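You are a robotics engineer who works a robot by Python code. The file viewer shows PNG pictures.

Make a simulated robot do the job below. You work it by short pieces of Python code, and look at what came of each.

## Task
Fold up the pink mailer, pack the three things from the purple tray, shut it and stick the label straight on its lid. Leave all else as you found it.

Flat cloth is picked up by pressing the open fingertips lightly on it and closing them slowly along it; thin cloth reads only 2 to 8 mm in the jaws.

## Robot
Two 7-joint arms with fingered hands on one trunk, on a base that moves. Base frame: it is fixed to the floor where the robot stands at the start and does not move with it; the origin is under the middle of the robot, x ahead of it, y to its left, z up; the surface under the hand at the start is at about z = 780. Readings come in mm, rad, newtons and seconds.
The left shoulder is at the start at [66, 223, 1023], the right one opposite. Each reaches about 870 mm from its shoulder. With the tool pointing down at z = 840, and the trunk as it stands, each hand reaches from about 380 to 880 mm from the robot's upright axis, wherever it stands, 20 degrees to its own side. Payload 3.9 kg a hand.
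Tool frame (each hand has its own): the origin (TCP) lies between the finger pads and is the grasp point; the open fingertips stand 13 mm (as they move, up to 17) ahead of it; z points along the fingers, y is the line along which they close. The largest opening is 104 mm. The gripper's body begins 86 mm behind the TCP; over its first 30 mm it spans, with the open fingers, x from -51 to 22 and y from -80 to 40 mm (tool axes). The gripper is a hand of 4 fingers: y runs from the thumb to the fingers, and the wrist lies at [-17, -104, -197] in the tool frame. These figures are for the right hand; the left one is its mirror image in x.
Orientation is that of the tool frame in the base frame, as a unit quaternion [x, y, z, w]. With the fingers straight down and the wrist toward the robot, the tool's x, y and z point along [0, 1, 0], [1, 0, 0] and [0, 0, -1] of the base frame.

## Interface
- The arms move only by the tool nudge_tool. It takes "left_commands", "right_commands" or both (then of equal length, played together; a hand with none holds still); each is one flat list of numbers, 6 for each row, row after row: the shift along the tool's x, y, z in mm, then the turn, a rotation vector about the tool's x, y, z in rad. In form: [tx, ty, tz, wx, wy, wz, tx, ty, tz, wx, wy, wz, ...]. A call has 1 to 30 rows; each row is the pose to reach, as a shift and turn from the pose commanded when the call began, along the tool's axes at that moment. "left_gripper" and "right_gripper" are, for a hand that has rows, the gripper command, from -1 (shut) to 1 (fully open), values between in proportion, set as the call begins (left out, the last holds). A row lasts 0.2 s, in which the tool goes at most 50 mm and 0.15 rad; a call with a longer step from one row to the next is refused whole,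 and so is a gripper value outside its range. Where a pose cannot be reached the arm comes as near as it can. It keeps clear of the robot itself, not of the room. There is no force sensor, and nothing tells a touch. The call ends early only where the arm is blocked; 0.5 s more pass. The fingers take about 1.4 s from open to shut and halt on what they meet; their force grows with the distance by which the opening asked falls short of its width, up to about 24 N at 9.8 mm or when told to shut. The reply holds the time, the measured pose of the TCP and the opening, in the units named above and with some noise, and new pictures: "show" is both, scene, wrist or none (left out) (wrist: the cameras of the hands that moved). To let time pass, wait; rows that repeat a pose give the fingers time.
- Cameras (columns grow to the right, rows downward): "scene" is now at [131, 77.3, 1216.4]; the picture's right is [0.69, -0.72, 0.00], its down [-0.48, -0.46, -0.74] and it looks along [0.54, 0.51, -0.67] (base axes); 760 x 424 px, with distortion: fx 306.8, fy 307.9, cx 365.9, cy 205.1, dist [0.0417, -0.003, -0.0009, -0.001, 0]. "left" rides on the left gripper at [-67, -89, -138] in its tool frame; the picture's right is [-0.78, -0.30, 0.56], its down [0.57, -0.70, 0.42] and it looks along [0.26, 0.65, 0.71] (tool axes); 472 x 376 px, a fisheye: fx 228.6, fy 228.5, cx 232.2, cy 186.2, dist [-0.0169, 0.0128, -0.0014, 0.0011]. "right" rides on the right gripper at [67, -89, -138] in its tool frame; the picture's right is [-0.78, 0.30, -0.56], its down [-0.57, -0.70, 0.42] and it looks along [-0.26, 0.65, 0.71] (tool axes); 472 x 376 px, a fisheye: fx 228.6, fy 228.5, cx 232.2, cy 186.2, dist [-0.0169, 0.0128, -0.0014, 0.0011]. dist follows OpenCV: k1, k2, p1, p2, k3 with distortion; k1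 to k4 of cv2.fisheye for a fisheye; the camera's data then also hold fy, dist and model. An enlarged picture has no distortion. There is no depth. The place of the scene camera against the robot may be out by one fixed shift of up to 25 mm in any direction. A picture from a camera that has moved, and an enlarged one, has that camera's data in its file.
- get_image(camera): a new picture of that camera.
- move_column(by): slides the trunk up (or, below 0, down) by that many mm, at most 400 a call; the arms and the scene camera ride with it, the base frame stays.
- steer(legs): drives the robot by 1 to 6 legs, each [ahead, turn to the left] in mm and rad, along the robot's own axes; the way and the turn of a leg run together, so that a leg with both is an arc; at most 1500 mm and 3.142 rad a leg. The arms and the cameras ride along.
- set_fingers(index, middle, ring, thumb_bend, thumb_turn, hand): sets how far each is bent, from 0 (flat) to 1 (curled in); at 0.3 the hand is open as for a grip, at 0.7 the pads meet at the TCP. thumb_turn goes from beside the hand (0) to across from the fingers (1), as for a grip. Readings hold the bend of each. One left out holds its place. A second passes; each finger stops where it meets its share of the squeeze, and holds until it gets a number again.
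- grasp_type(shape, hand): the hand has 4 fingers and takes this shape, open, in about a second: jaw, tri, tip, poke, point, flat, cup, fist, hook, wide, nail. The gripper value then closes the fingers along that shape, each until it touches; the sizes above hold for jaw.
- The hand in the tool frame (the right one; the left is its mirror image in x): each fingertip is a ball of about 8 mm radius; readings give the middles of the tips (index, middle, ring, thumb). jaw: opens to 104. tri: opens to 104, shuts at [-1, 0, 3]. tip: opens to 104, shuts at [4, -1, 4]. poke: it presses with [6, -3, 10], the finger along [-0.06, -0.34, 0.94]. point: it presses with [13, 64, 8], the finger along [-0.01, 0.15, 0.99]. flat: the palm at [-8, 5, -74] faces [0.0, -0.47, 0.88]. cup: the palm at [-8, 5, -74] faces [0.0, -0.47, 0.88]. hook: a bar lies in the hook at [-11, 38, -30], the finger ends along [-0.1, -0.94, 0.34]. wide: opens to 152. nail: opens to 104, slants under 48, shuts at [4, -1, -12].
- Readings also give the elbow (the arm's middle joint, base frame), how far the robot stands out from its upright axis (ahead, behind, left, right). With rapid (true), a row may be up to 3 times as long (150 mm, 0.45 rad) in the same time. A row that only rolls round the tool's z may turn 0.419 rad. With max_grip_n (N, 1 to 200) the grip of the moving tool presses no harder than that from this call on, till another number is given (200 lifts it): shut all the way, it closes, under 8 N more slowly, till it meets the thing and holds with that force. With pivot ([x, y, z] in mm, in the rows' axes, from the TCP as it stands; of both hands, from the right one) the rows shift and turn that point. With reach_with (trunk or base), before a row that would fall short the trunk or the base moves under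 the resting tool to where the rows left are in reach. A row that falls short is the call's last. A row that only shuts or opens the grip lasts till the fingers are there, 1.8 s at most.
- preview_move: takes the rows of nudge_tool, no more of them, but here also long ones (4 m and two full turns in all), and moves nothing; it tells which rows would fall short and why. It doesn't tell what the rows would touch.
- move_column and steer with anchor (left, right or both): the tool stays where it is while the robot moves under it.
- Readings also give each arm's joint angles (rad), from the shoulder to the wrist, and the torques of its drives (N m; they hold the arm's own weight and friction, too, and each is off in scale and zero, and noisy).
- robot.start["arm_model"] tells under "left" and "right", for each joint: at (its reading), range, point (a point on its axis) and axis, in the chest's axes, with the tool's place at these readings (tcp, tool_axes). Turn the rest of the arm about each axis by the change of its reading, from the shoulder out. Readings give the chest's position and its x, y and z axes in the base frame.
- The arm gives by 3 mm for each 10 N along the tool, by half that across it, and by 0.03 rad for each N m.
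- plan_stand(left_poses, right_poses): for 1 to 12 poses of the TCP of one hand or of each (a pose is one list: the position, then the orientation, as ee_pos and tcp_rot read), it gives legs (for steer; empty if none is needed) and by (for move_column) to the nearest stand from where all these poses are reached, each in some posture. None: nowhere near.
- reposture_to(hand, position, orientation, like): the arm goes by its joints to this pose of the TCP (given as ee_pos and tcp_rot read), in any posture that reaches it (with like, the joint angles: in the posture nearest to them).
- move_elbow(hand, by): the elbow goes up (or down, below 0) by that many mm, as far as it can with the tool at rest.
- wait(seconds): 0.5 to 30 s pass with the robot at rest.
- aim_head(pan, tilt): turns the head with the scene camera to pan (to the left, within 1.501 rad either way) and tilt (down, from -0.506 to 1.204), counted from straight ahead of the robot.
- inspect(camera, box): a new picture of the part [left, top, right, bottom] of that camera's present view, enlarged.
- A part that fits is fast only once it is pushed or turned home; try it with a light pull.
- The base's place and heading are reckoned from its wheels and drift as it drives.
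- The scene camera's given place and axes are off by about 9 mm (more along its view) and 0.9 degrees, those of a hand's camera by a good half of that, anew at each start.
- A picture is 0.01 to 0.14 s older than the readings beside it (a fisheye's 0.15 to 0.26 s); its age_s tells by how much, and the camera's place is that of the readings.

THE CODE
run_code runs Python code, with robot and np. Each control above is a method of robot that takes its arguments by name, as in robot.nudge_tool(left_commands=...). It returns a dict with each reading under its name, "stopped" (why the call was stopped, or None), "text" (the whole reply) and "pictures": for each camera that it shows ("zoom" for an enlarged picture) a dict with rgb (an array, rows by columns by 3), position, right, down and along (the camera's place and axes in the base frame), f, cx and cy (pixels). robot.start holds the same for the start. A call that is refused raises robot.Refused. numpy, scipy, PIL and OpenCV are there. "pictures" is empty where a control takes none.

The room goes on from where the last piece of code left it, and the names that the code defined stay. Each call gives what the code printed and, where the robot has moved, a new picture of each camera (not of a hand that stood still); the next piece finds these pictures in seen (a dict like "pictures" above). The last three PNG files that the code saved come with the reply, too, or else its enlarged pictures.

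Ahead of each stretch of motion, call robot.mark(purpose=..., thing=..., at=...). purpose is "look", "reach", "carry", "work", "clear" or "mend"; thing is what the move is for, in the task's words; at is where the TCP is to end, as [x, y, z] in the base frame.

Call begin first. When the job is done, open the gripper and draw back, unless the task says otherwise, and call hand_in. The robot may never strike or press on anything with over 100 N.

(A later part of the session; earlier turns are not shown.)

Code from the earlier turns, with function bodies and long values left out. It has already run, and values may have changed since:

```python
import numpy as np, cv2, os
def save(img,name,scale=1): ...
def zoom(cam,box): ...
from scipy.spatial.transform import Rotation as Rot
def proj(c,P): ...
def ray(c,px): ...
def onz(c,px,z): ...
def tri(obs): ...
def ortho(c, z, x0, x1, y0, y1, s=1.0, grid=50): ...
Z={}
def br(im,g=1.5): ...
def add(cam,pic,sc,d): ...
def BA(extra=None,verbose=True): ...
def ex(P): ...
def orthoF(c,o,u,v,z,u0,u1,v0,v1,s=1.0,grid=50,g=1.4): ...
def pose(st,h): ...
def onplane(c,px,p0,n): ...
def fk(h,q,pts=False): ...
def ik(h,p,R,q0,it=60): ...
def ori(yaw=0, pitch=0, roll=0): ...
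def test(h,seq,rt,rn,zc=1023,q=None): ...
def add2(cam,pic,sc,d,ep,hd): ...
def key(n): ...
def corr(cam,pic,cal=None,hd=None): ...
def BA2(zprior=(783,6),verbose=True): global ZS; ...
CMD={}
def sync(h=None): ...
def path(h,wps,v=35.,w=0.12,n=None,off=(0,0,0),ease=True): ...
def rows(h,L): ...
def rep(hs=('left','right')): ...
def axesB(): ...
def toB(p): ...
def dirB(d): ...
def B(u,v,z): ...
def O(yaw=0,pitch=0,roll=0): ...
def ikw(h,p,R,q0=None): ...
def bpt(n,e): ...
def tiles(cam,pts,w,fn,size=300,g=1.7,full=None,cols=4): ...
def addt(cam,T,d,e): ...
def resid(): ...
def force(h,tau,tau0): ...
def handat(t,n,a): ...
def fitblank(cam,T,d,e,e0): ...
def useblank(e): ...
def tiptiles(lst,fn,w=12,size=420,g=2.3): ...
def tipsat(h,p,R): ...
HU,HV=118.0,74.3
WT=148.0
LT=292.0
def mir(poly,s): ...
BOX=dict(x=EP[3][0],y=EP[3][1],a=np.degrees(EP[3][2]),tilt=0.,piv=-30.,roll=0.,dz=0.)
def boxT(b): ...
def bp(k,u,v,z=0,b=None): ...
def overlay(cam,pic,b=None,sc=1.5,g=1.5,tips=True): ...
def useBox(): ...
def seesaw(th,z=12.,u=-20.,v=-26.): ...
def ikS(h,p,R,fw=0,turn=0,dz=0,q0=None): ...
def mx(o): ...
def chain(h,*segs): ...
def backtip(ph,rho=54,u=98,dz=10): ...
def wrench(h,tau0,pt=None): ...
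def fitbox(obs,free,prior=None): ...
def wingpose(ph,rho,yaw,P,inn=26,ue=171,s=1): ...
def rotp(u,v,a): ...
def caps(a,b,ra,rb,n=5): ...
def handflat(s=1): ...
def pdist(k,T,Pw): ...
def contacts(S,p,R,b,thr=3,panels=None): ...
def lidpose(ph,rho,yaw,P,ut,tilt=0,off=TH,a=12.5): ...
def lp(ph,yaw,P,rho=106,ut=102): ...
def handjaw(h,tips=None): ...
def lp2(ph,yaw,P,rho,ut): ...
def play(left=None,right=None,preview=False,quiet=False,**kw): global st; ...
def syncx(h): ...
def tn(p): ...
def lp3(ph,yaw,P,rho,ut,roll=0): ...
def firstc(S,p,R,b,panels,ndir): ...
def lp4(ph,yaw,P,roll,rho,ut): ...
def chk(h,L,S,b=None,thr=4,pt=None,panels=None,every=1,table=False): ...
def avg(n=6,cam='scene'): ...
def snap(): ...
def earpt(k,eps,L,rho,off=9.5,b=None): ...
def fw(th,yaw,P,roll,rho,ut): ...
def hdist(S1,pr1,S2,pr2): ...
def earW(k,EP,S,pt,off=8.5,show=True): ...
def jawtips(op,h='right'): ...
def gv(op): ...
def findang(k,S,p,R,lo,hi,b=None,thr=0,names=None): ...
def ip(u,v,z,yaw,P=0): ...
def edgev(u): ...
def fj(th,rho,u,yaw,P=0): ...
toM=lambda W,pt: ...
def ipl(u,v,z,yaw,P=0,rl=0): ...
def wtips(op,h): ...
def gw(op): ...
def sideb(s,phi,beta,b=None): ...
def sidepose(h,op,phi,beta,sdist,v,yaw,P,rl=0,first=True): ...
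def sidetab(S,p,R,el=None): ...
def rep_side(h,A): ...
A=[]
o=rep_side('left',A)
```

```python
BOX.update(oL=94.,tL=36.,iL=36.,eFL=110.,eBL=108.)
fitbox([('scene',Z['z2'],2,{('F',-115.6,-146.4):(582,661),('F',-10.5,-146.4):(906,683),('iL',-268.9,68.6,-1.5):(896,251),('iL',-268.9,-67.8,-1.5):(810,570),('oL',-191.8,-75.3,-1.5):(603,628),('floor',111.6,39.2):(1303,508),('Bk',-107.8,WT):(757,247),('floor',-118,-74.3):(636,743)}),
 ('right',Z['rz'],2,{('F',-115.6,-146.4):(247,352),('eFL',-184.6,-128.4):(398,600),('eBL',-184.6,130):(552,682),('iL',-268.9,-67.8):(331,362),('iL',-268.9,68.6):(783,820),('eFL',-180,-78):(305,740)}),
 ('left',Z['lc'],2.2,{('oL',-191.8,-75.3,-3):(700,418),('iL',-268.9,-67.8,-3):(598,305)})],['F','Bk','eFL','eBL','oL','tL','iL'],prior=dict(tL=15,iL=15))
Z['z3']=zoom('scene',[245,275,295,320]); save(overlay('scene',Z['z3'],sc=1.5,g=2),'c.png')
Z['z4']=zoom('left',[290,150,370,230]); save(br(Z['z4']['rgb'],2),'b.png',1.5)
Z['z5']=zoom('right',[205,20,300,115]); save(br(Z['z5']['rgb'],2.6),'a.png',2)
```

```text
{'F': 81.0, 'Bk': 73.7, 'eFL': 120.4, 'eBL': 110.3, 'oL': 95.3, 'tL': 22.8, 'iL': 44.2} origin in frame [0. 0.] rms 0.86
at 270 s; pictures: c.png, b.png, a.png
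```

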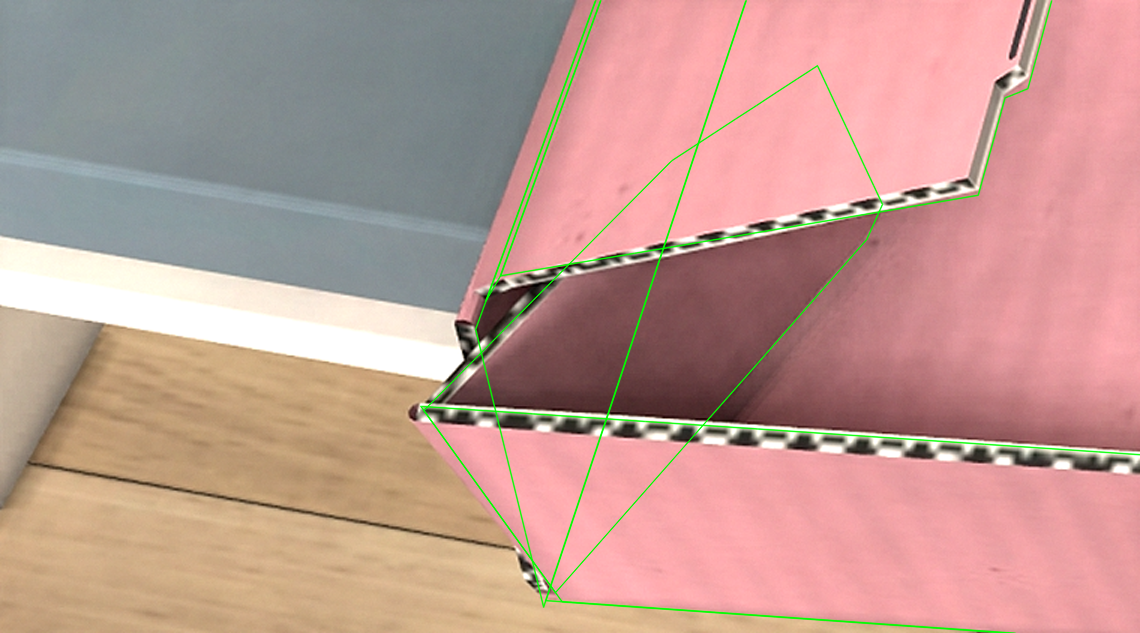

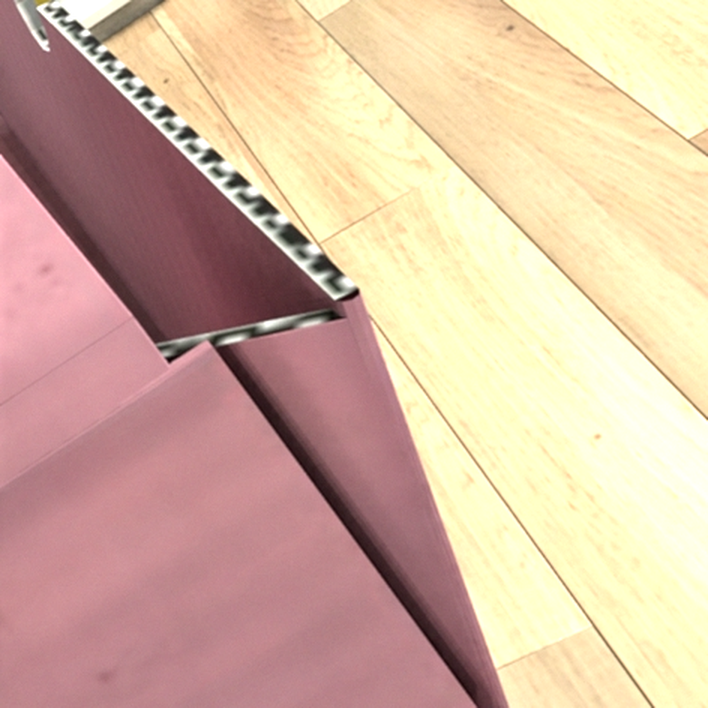

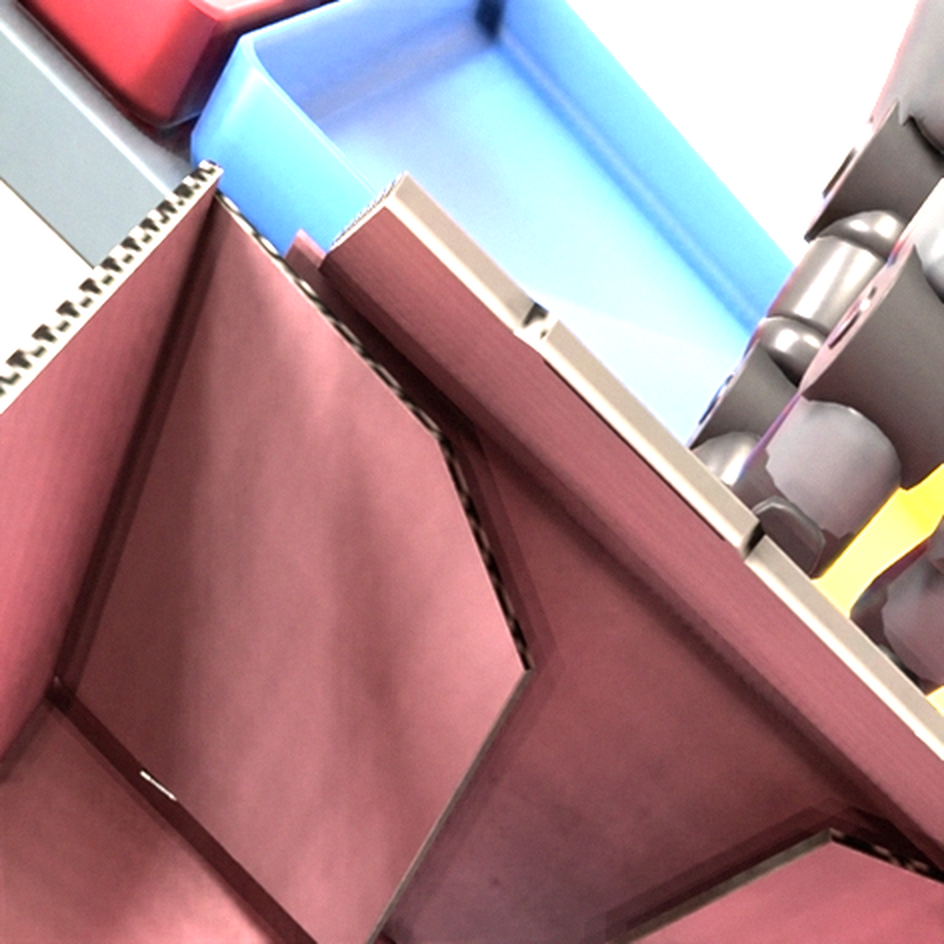

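```python
p,R=CMD['left']; dB=lambda u,v,z: B(u,v,z)-B(0,0,0)
LL=path('left',[(p+dB(-12,0,2),R),(p+dB(-12,0,-4),R),(p+dB(-8,0,-13),R)],v=5.5)
r=play(left=LL)
BOX.update(oL=87.,tL=40.,iL=55.,eFL=92.,eBL=92.)
def looks(n='left'):
    Z['rz']=zoom('right',[170,0,360,170]); save(overlay('right',Z['rz'],sc=2,g=2.4),'a.png')
    Z['z2']=zoom('scene',[230,190,350,335]); save(overlay('scene',Z['z2'],sc=2),'c.png')
    Z['lc']=zoom('left',[150,100,400,350]); save(overlay('left',Z['lc'],sc=2,g=1.9),'b.png')
looks()
```

```text
rows 6 took 1.7
left tcp [-115.5   -1.3   79. ] meas-cmd [ 1.2 -0.6  5.6] rot [ 0.011 -0.015 -0.003] gap 49.1 elbow [-346. -327.  261.] q [ 0.4   0.97 -0.34  1.47  2.13 -1.34 -1.41]
   tips [[-86.0, -11.4, 90.1], [-83.2, 9.8, 90.3], [-86.4, 31.4, 93.5], [-143.6, -0.3, 62.3]] bend [0.52, 0.5, 0.51, 0.51, 1.0] tau [8.51, 6.99, 2.88, 3.16, -1.42, -0.34, -0.04]
at 272 s; pictures: scene, left, a.png, c.png, b.png
```

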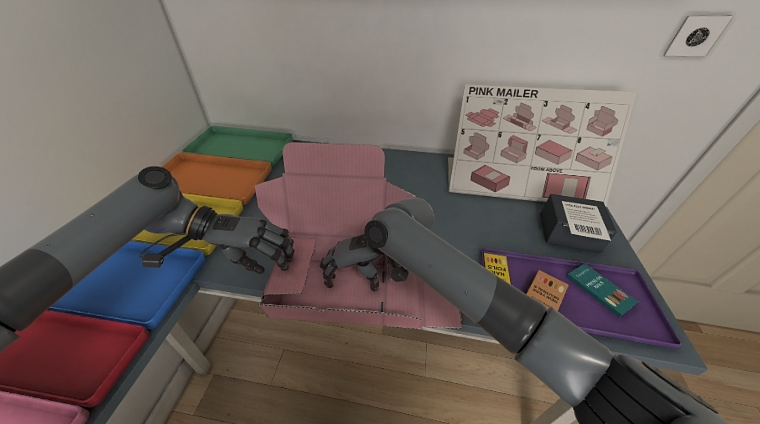

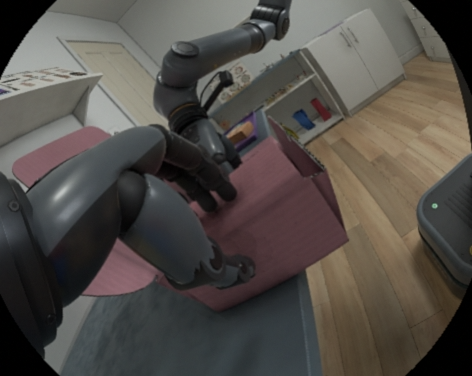

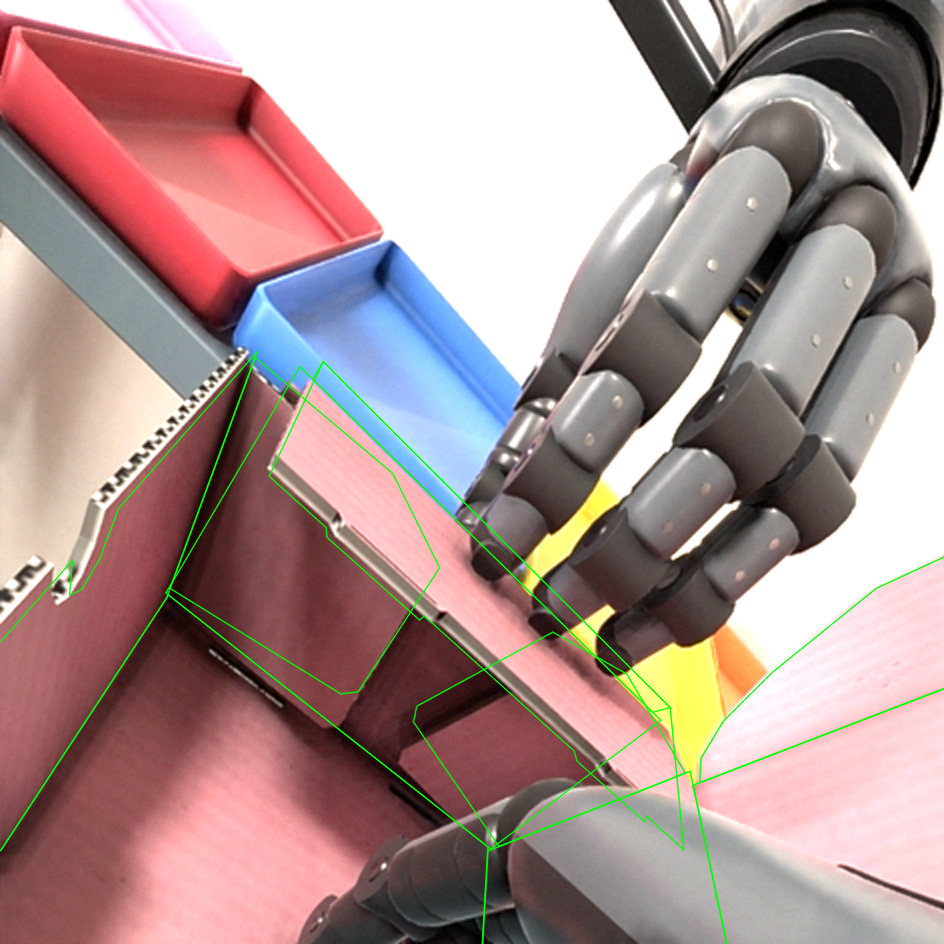

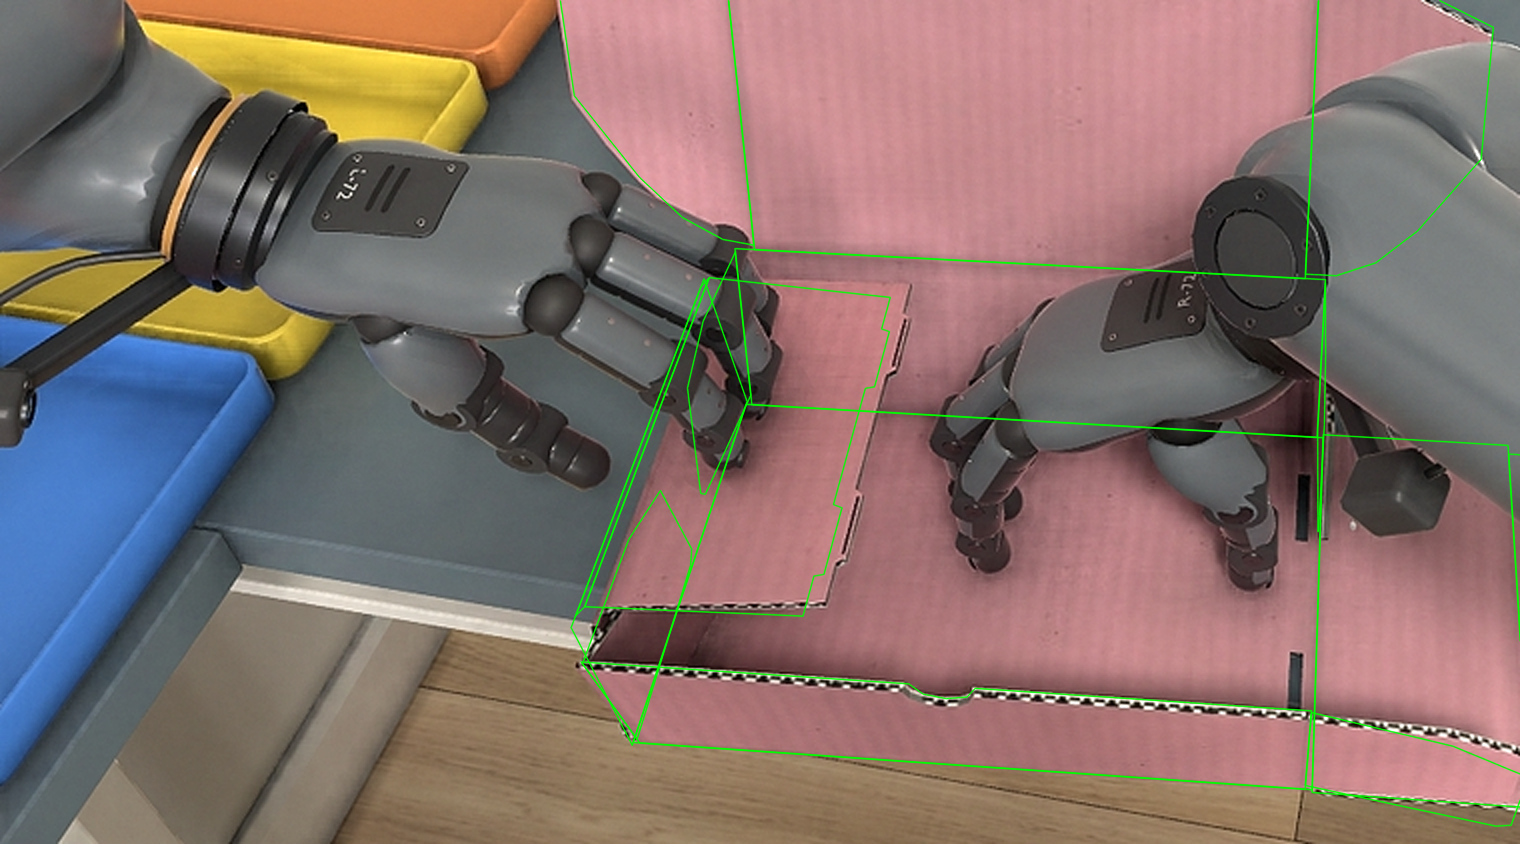

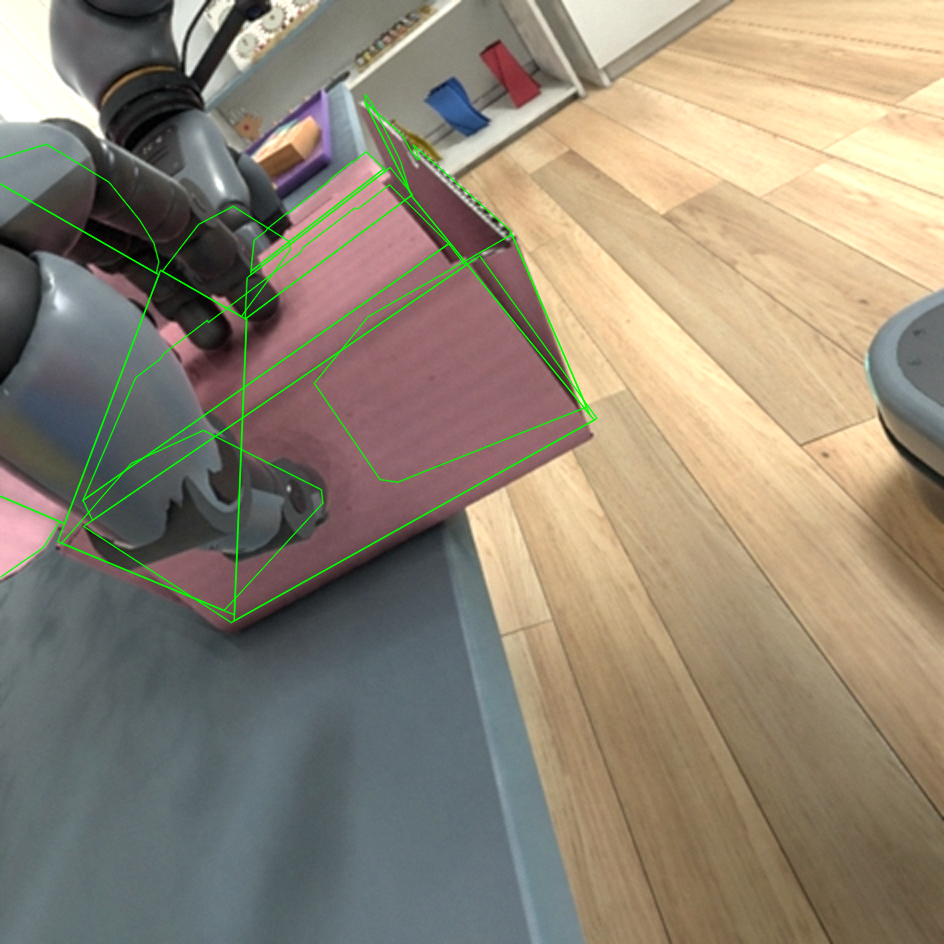

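```python
p,R=CMD['left']
r=play(left=[(p+dB(-1,0,0),R)]*3,left_gripper=gw(30))
looks()
```

```text
rows 3 took 3.1
left tcp [-114.1   -1.9   81.1] meas-cmd [ 3.5 -1.2  7.7] rot [ 0.011 -0.018 -0.005] gap 32.9 elbow [-339. -328.  260.] q [ 0.41  0.97 -0.34  1.47  2.13 -1.34 -1.41]
   tips [[-92.1, -10.9, 88.7], [-89.0, 9.4, 88.5], [-92.9, 29.7, 92.6], [-133.8, -1.5, 66.8]] bend [0.58, 0.56, 0.58, 0.58, 1.0] tau [7.82, 8.98, 2.53, 1.57, -2.49, -0.12, -0.17]
at 275 s; pictures: scene, left, a.png, c.png, b.png
```

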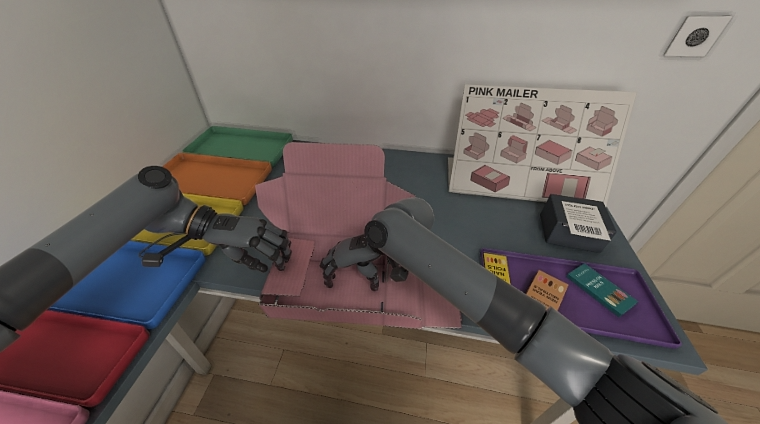

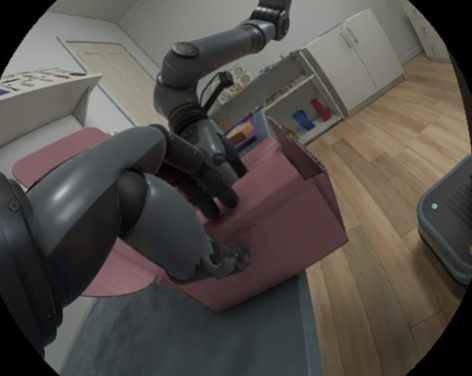

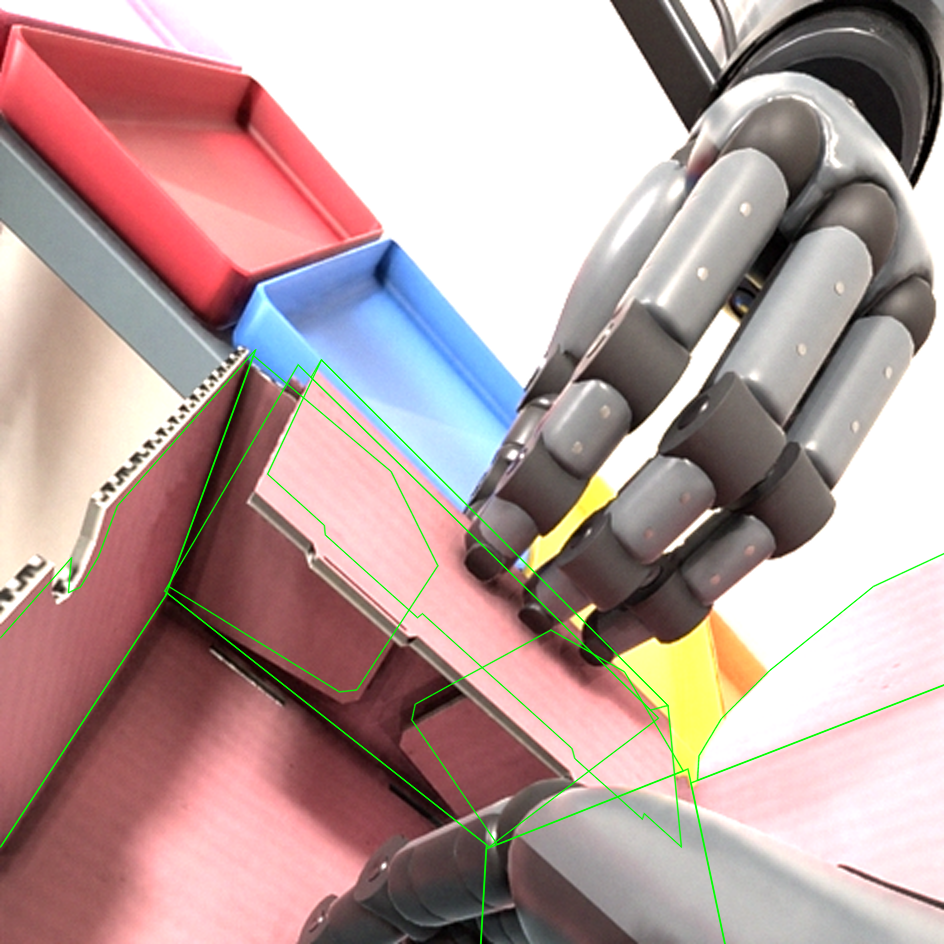

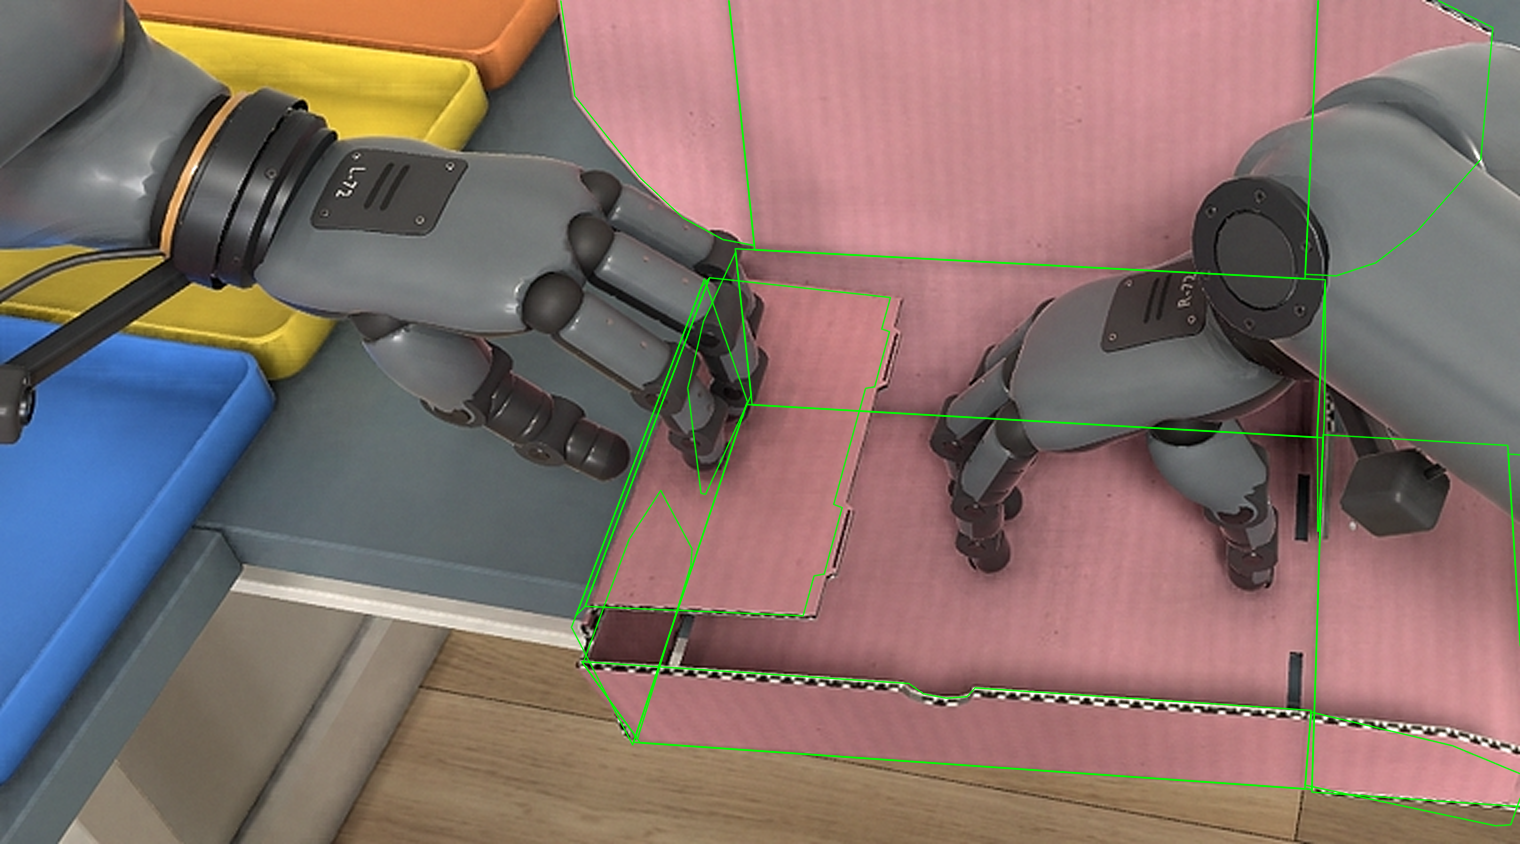

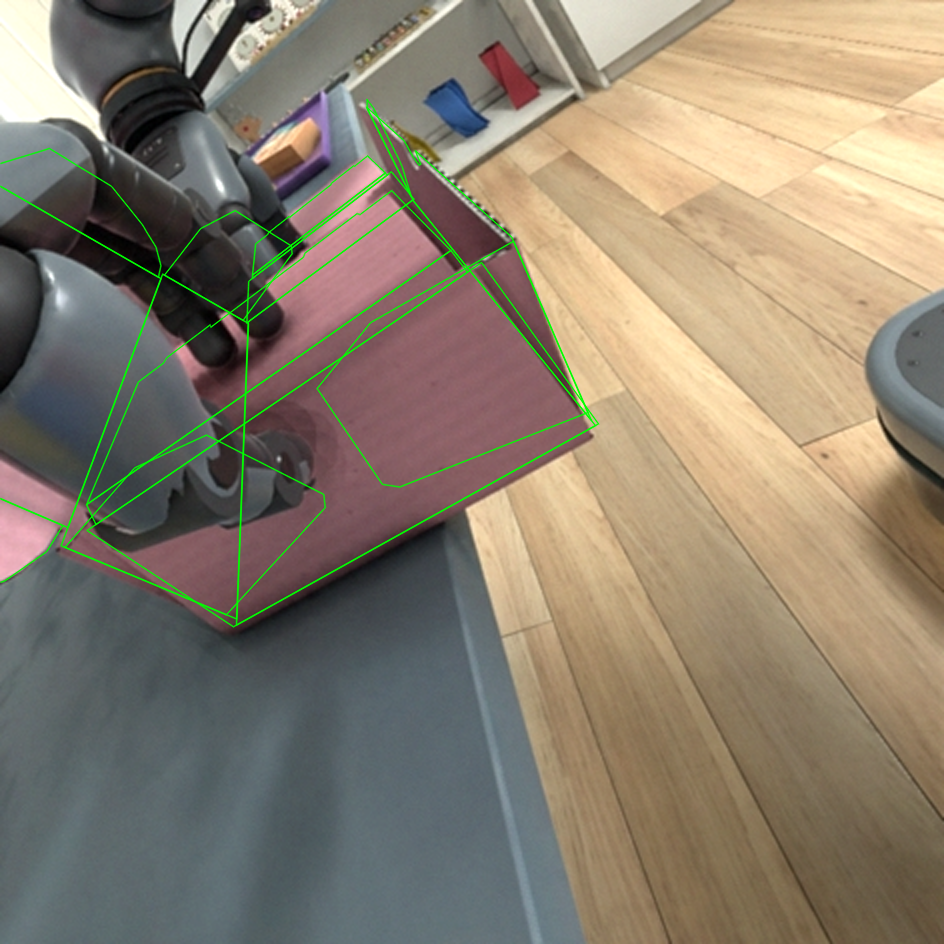

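```python
p,R=CMD['left']
r=play(left=path('left',[(p+dB(1,0,-12),R)],n=4))
BOX.update(oL=89.,tL=52.,iL=62.,eFL=92.,eBL=95.)
looks()
```

```text
rows 4 took 1.3
left tcp [-113.4   -0.4   77.6] meas-cmd [ 3.2  0.3 16.2] rot [ 0.014 -0.039 -0.009] gap 32.6 elbow [-340. -326.  256.] q [ 0.41  0.95 -0.34  1.44  2.13 -1.35 -1.44]
   tips [[-91.0, -9.8, 85.3], [-88.4, 10.8, 85.6], [-92.3, 31.1, 89.7], [-132.8, 0.2, 62.9]] bend [0.58, 0.55, 0.58, 0.58, 1.0] tau [1.1, 7.69, -1.31, -3.5, -6.26, -0.36, -0.53]
at 276 s; pictures: scene, a.png, c.png, b.png
```

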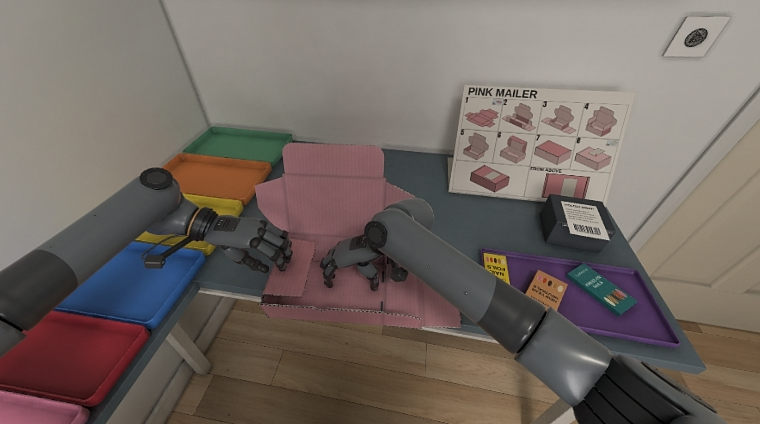

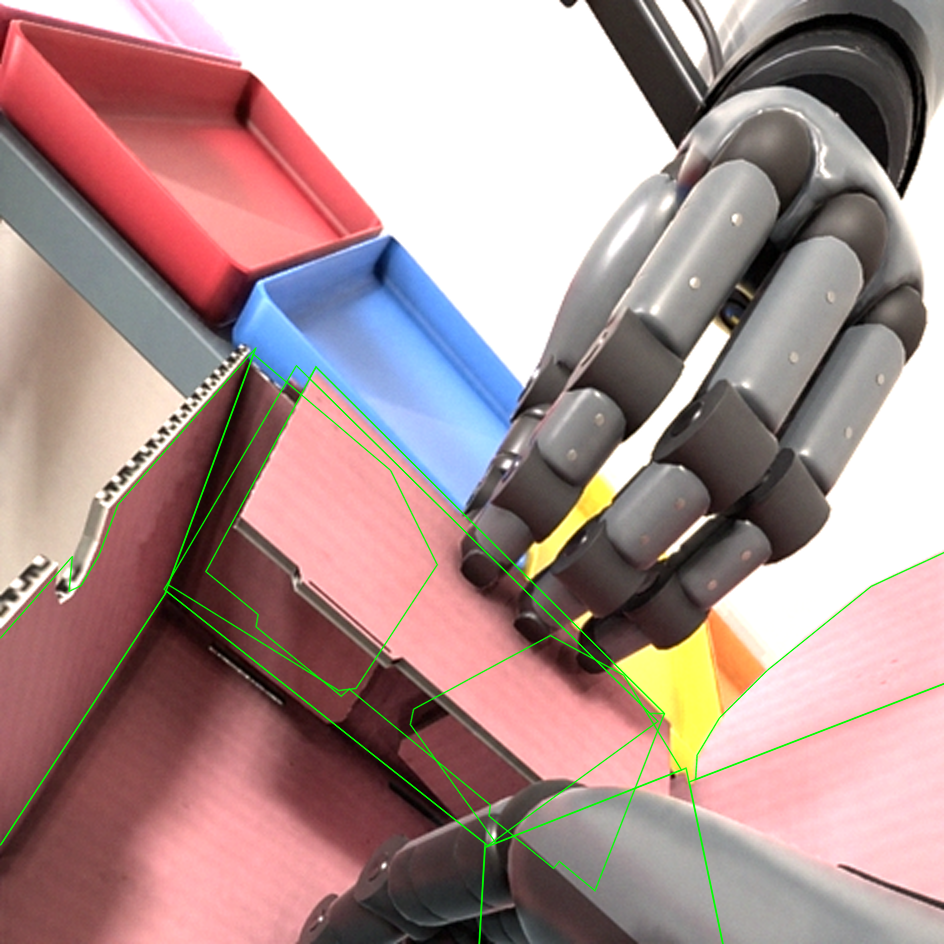

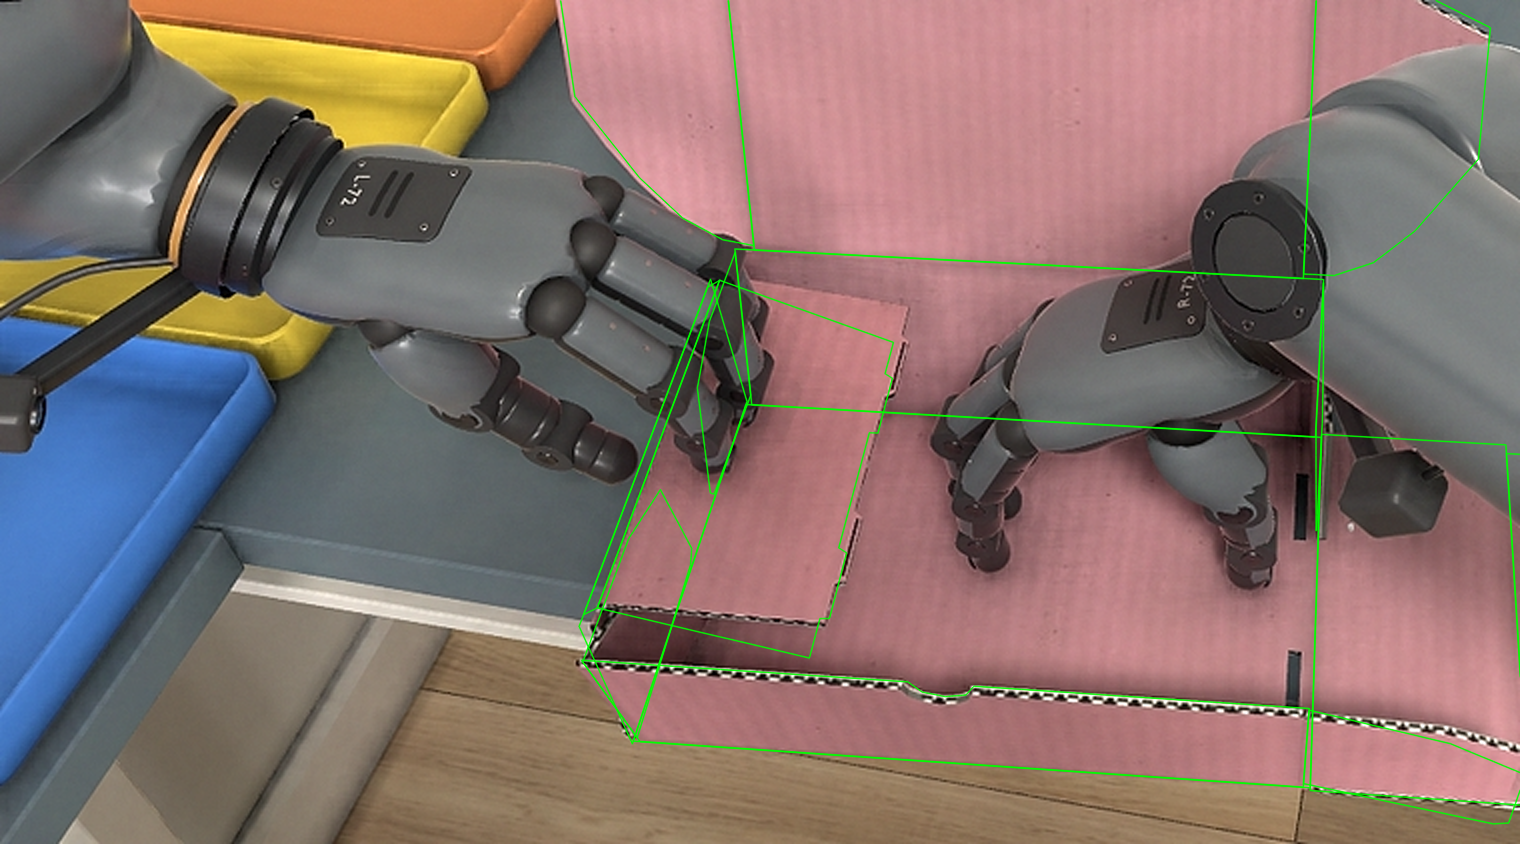

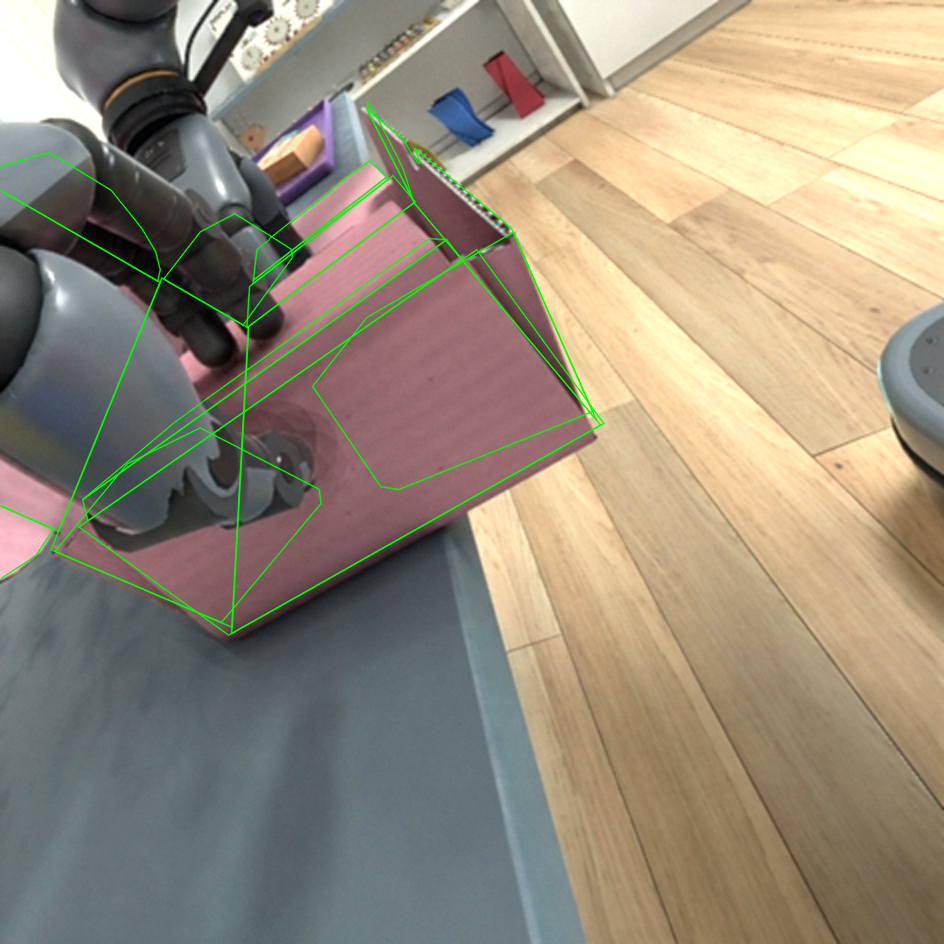

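```python
p,R=CMD['left']
r=play(left=path('left',[(p+dB(-4,0,13),R)],n=3))
BOX.update(oL=88.,tL=40.,iL=56.)
def earpinch(th,d=54,rho=42,th0=74.,yaw=88):
    b=dict(BOX); b.update(Bk=th)
    Pw=bp('eBR',115.6+d,HV+rho,-0.5,b)
    Rr=Rot.from_rotvec(np.radians(th-th0)*(B(1,0,0)-B(0,0,0))).as_matrix()
    return Pw,Rr@O(yaw,0),b
T3=jawtips(3); S3=handjaw('right',T3); T50=jawtips(50); S50=handjaw('right',T50)
q=None
for th in [74,82,90]:
    Pw,R,b=earpinch(th); p=Pw-R@[0,0,3]; q,e,er,el=ikw('right',p,R,q)
    print(th,np.round(toB(p)),np.round([toB(p+R@t) for t in T3]).tolist(),round(e),np.round(q,2),{k:v[0] for k,v in contacts(S3,p,R,b,20,['Bk','lid','wR','F','eFR']).items() if k[1]!='table'},{k:v[0] for k,v in contacts(S50,p,R,b,12,['Bk','lid','wR','F','eFR']).items() if k[1]!='table'})
Z['z6']=zoom('right',[180,280,400,376]); save(overlay('right',Z['z6'],sc=2,g=2),'a.png')
```

```text
rows 3 took 1.1
left tcp [-117.6   -1.3   81.5] meas-cmd [ 3.1 -0.6  7.1] rot [ 0.007 -0.015 -0.004] gap 28.6 elbow [-342. -326.  260.] q [ 0.4   0.97 -0.33  1.46  2.12 -1.35 -1.41]
   tips [[-97.1, -9.7, 86.8], [-101.1, 10.3, 86.5], [-96.4, 30.4, 92.8], [-137.3, -0.9, 67.3]] bend [0.6, 0.64, 0.58, 0.58, 1.0] tau [9.2, 9.8, 3.66, 1.07, -2.57, 0.07, -0.04]
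74 [117.  34.  61.] [[107.0, 27.0, 57.0], [108.0, 45.0, 57.0], [108.0, 64.0, 61.0], [127.0, 34.0, 58.0]] 0 [ 0.94  0.52 -0.91  1.4   1.49 -1.16 -0.79] {('ring', 'Bk'): 16.9, ('ring', 'lid'): 19.8} {}
82 [117.  26.  55.] [[107.0, 20.0, 50.0], [108.0, 38.0, 52.0], [108.0, 56.0, 59.0], [127.0, 26.0, 52.0]] 0 [ 0.88  0.61 -0.96  1.58  1.36 -1.02 -0.74] {('ring', 'Bk'): 16.9, ('ring', 'lid'): 19.8} {}
90 [117.  19.  48.] [[107.0, 14.0, 42.0], [108.0, 32.0, 47.0], [108.0, 49.0, 56.0], [127.0, 20.0, 45.0]] 0 [ 0.81  0.66 -1.    1.71  1.19 -0.9  -0.69] {('ring', 'Bk'): 16.9, ('ring', 'lid'): 19.8} {}
at 277 s; pictures: scene, left, a.png
```

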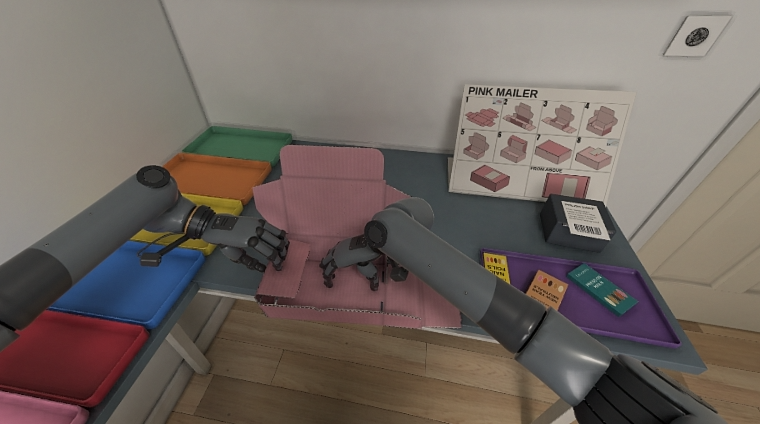

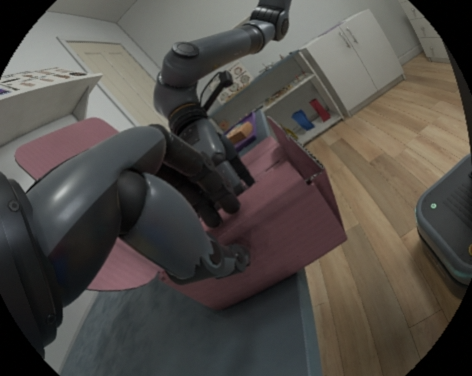

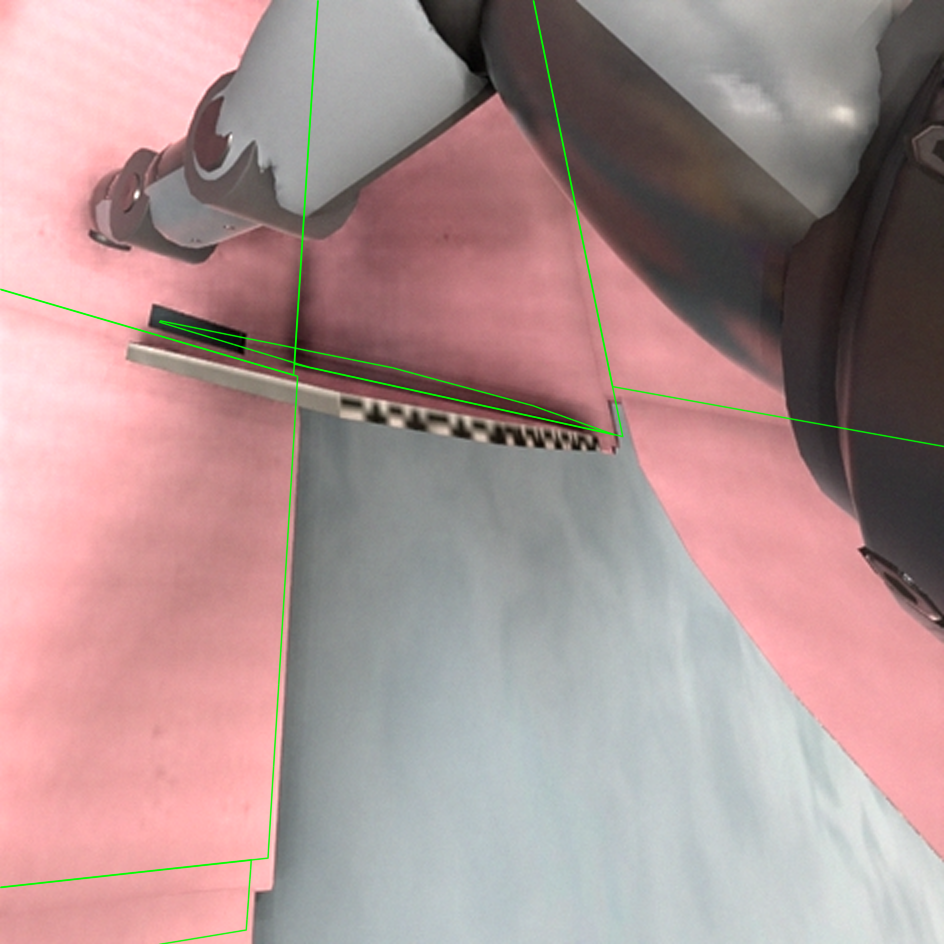

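```python
looks()
Z['cur']=zoom('scene',[180,130,440,350]); save(overlay('scene',Z['cur']),'b.png')
```

```text
at 277 s; pictures: a.png, c.png, b.png
```

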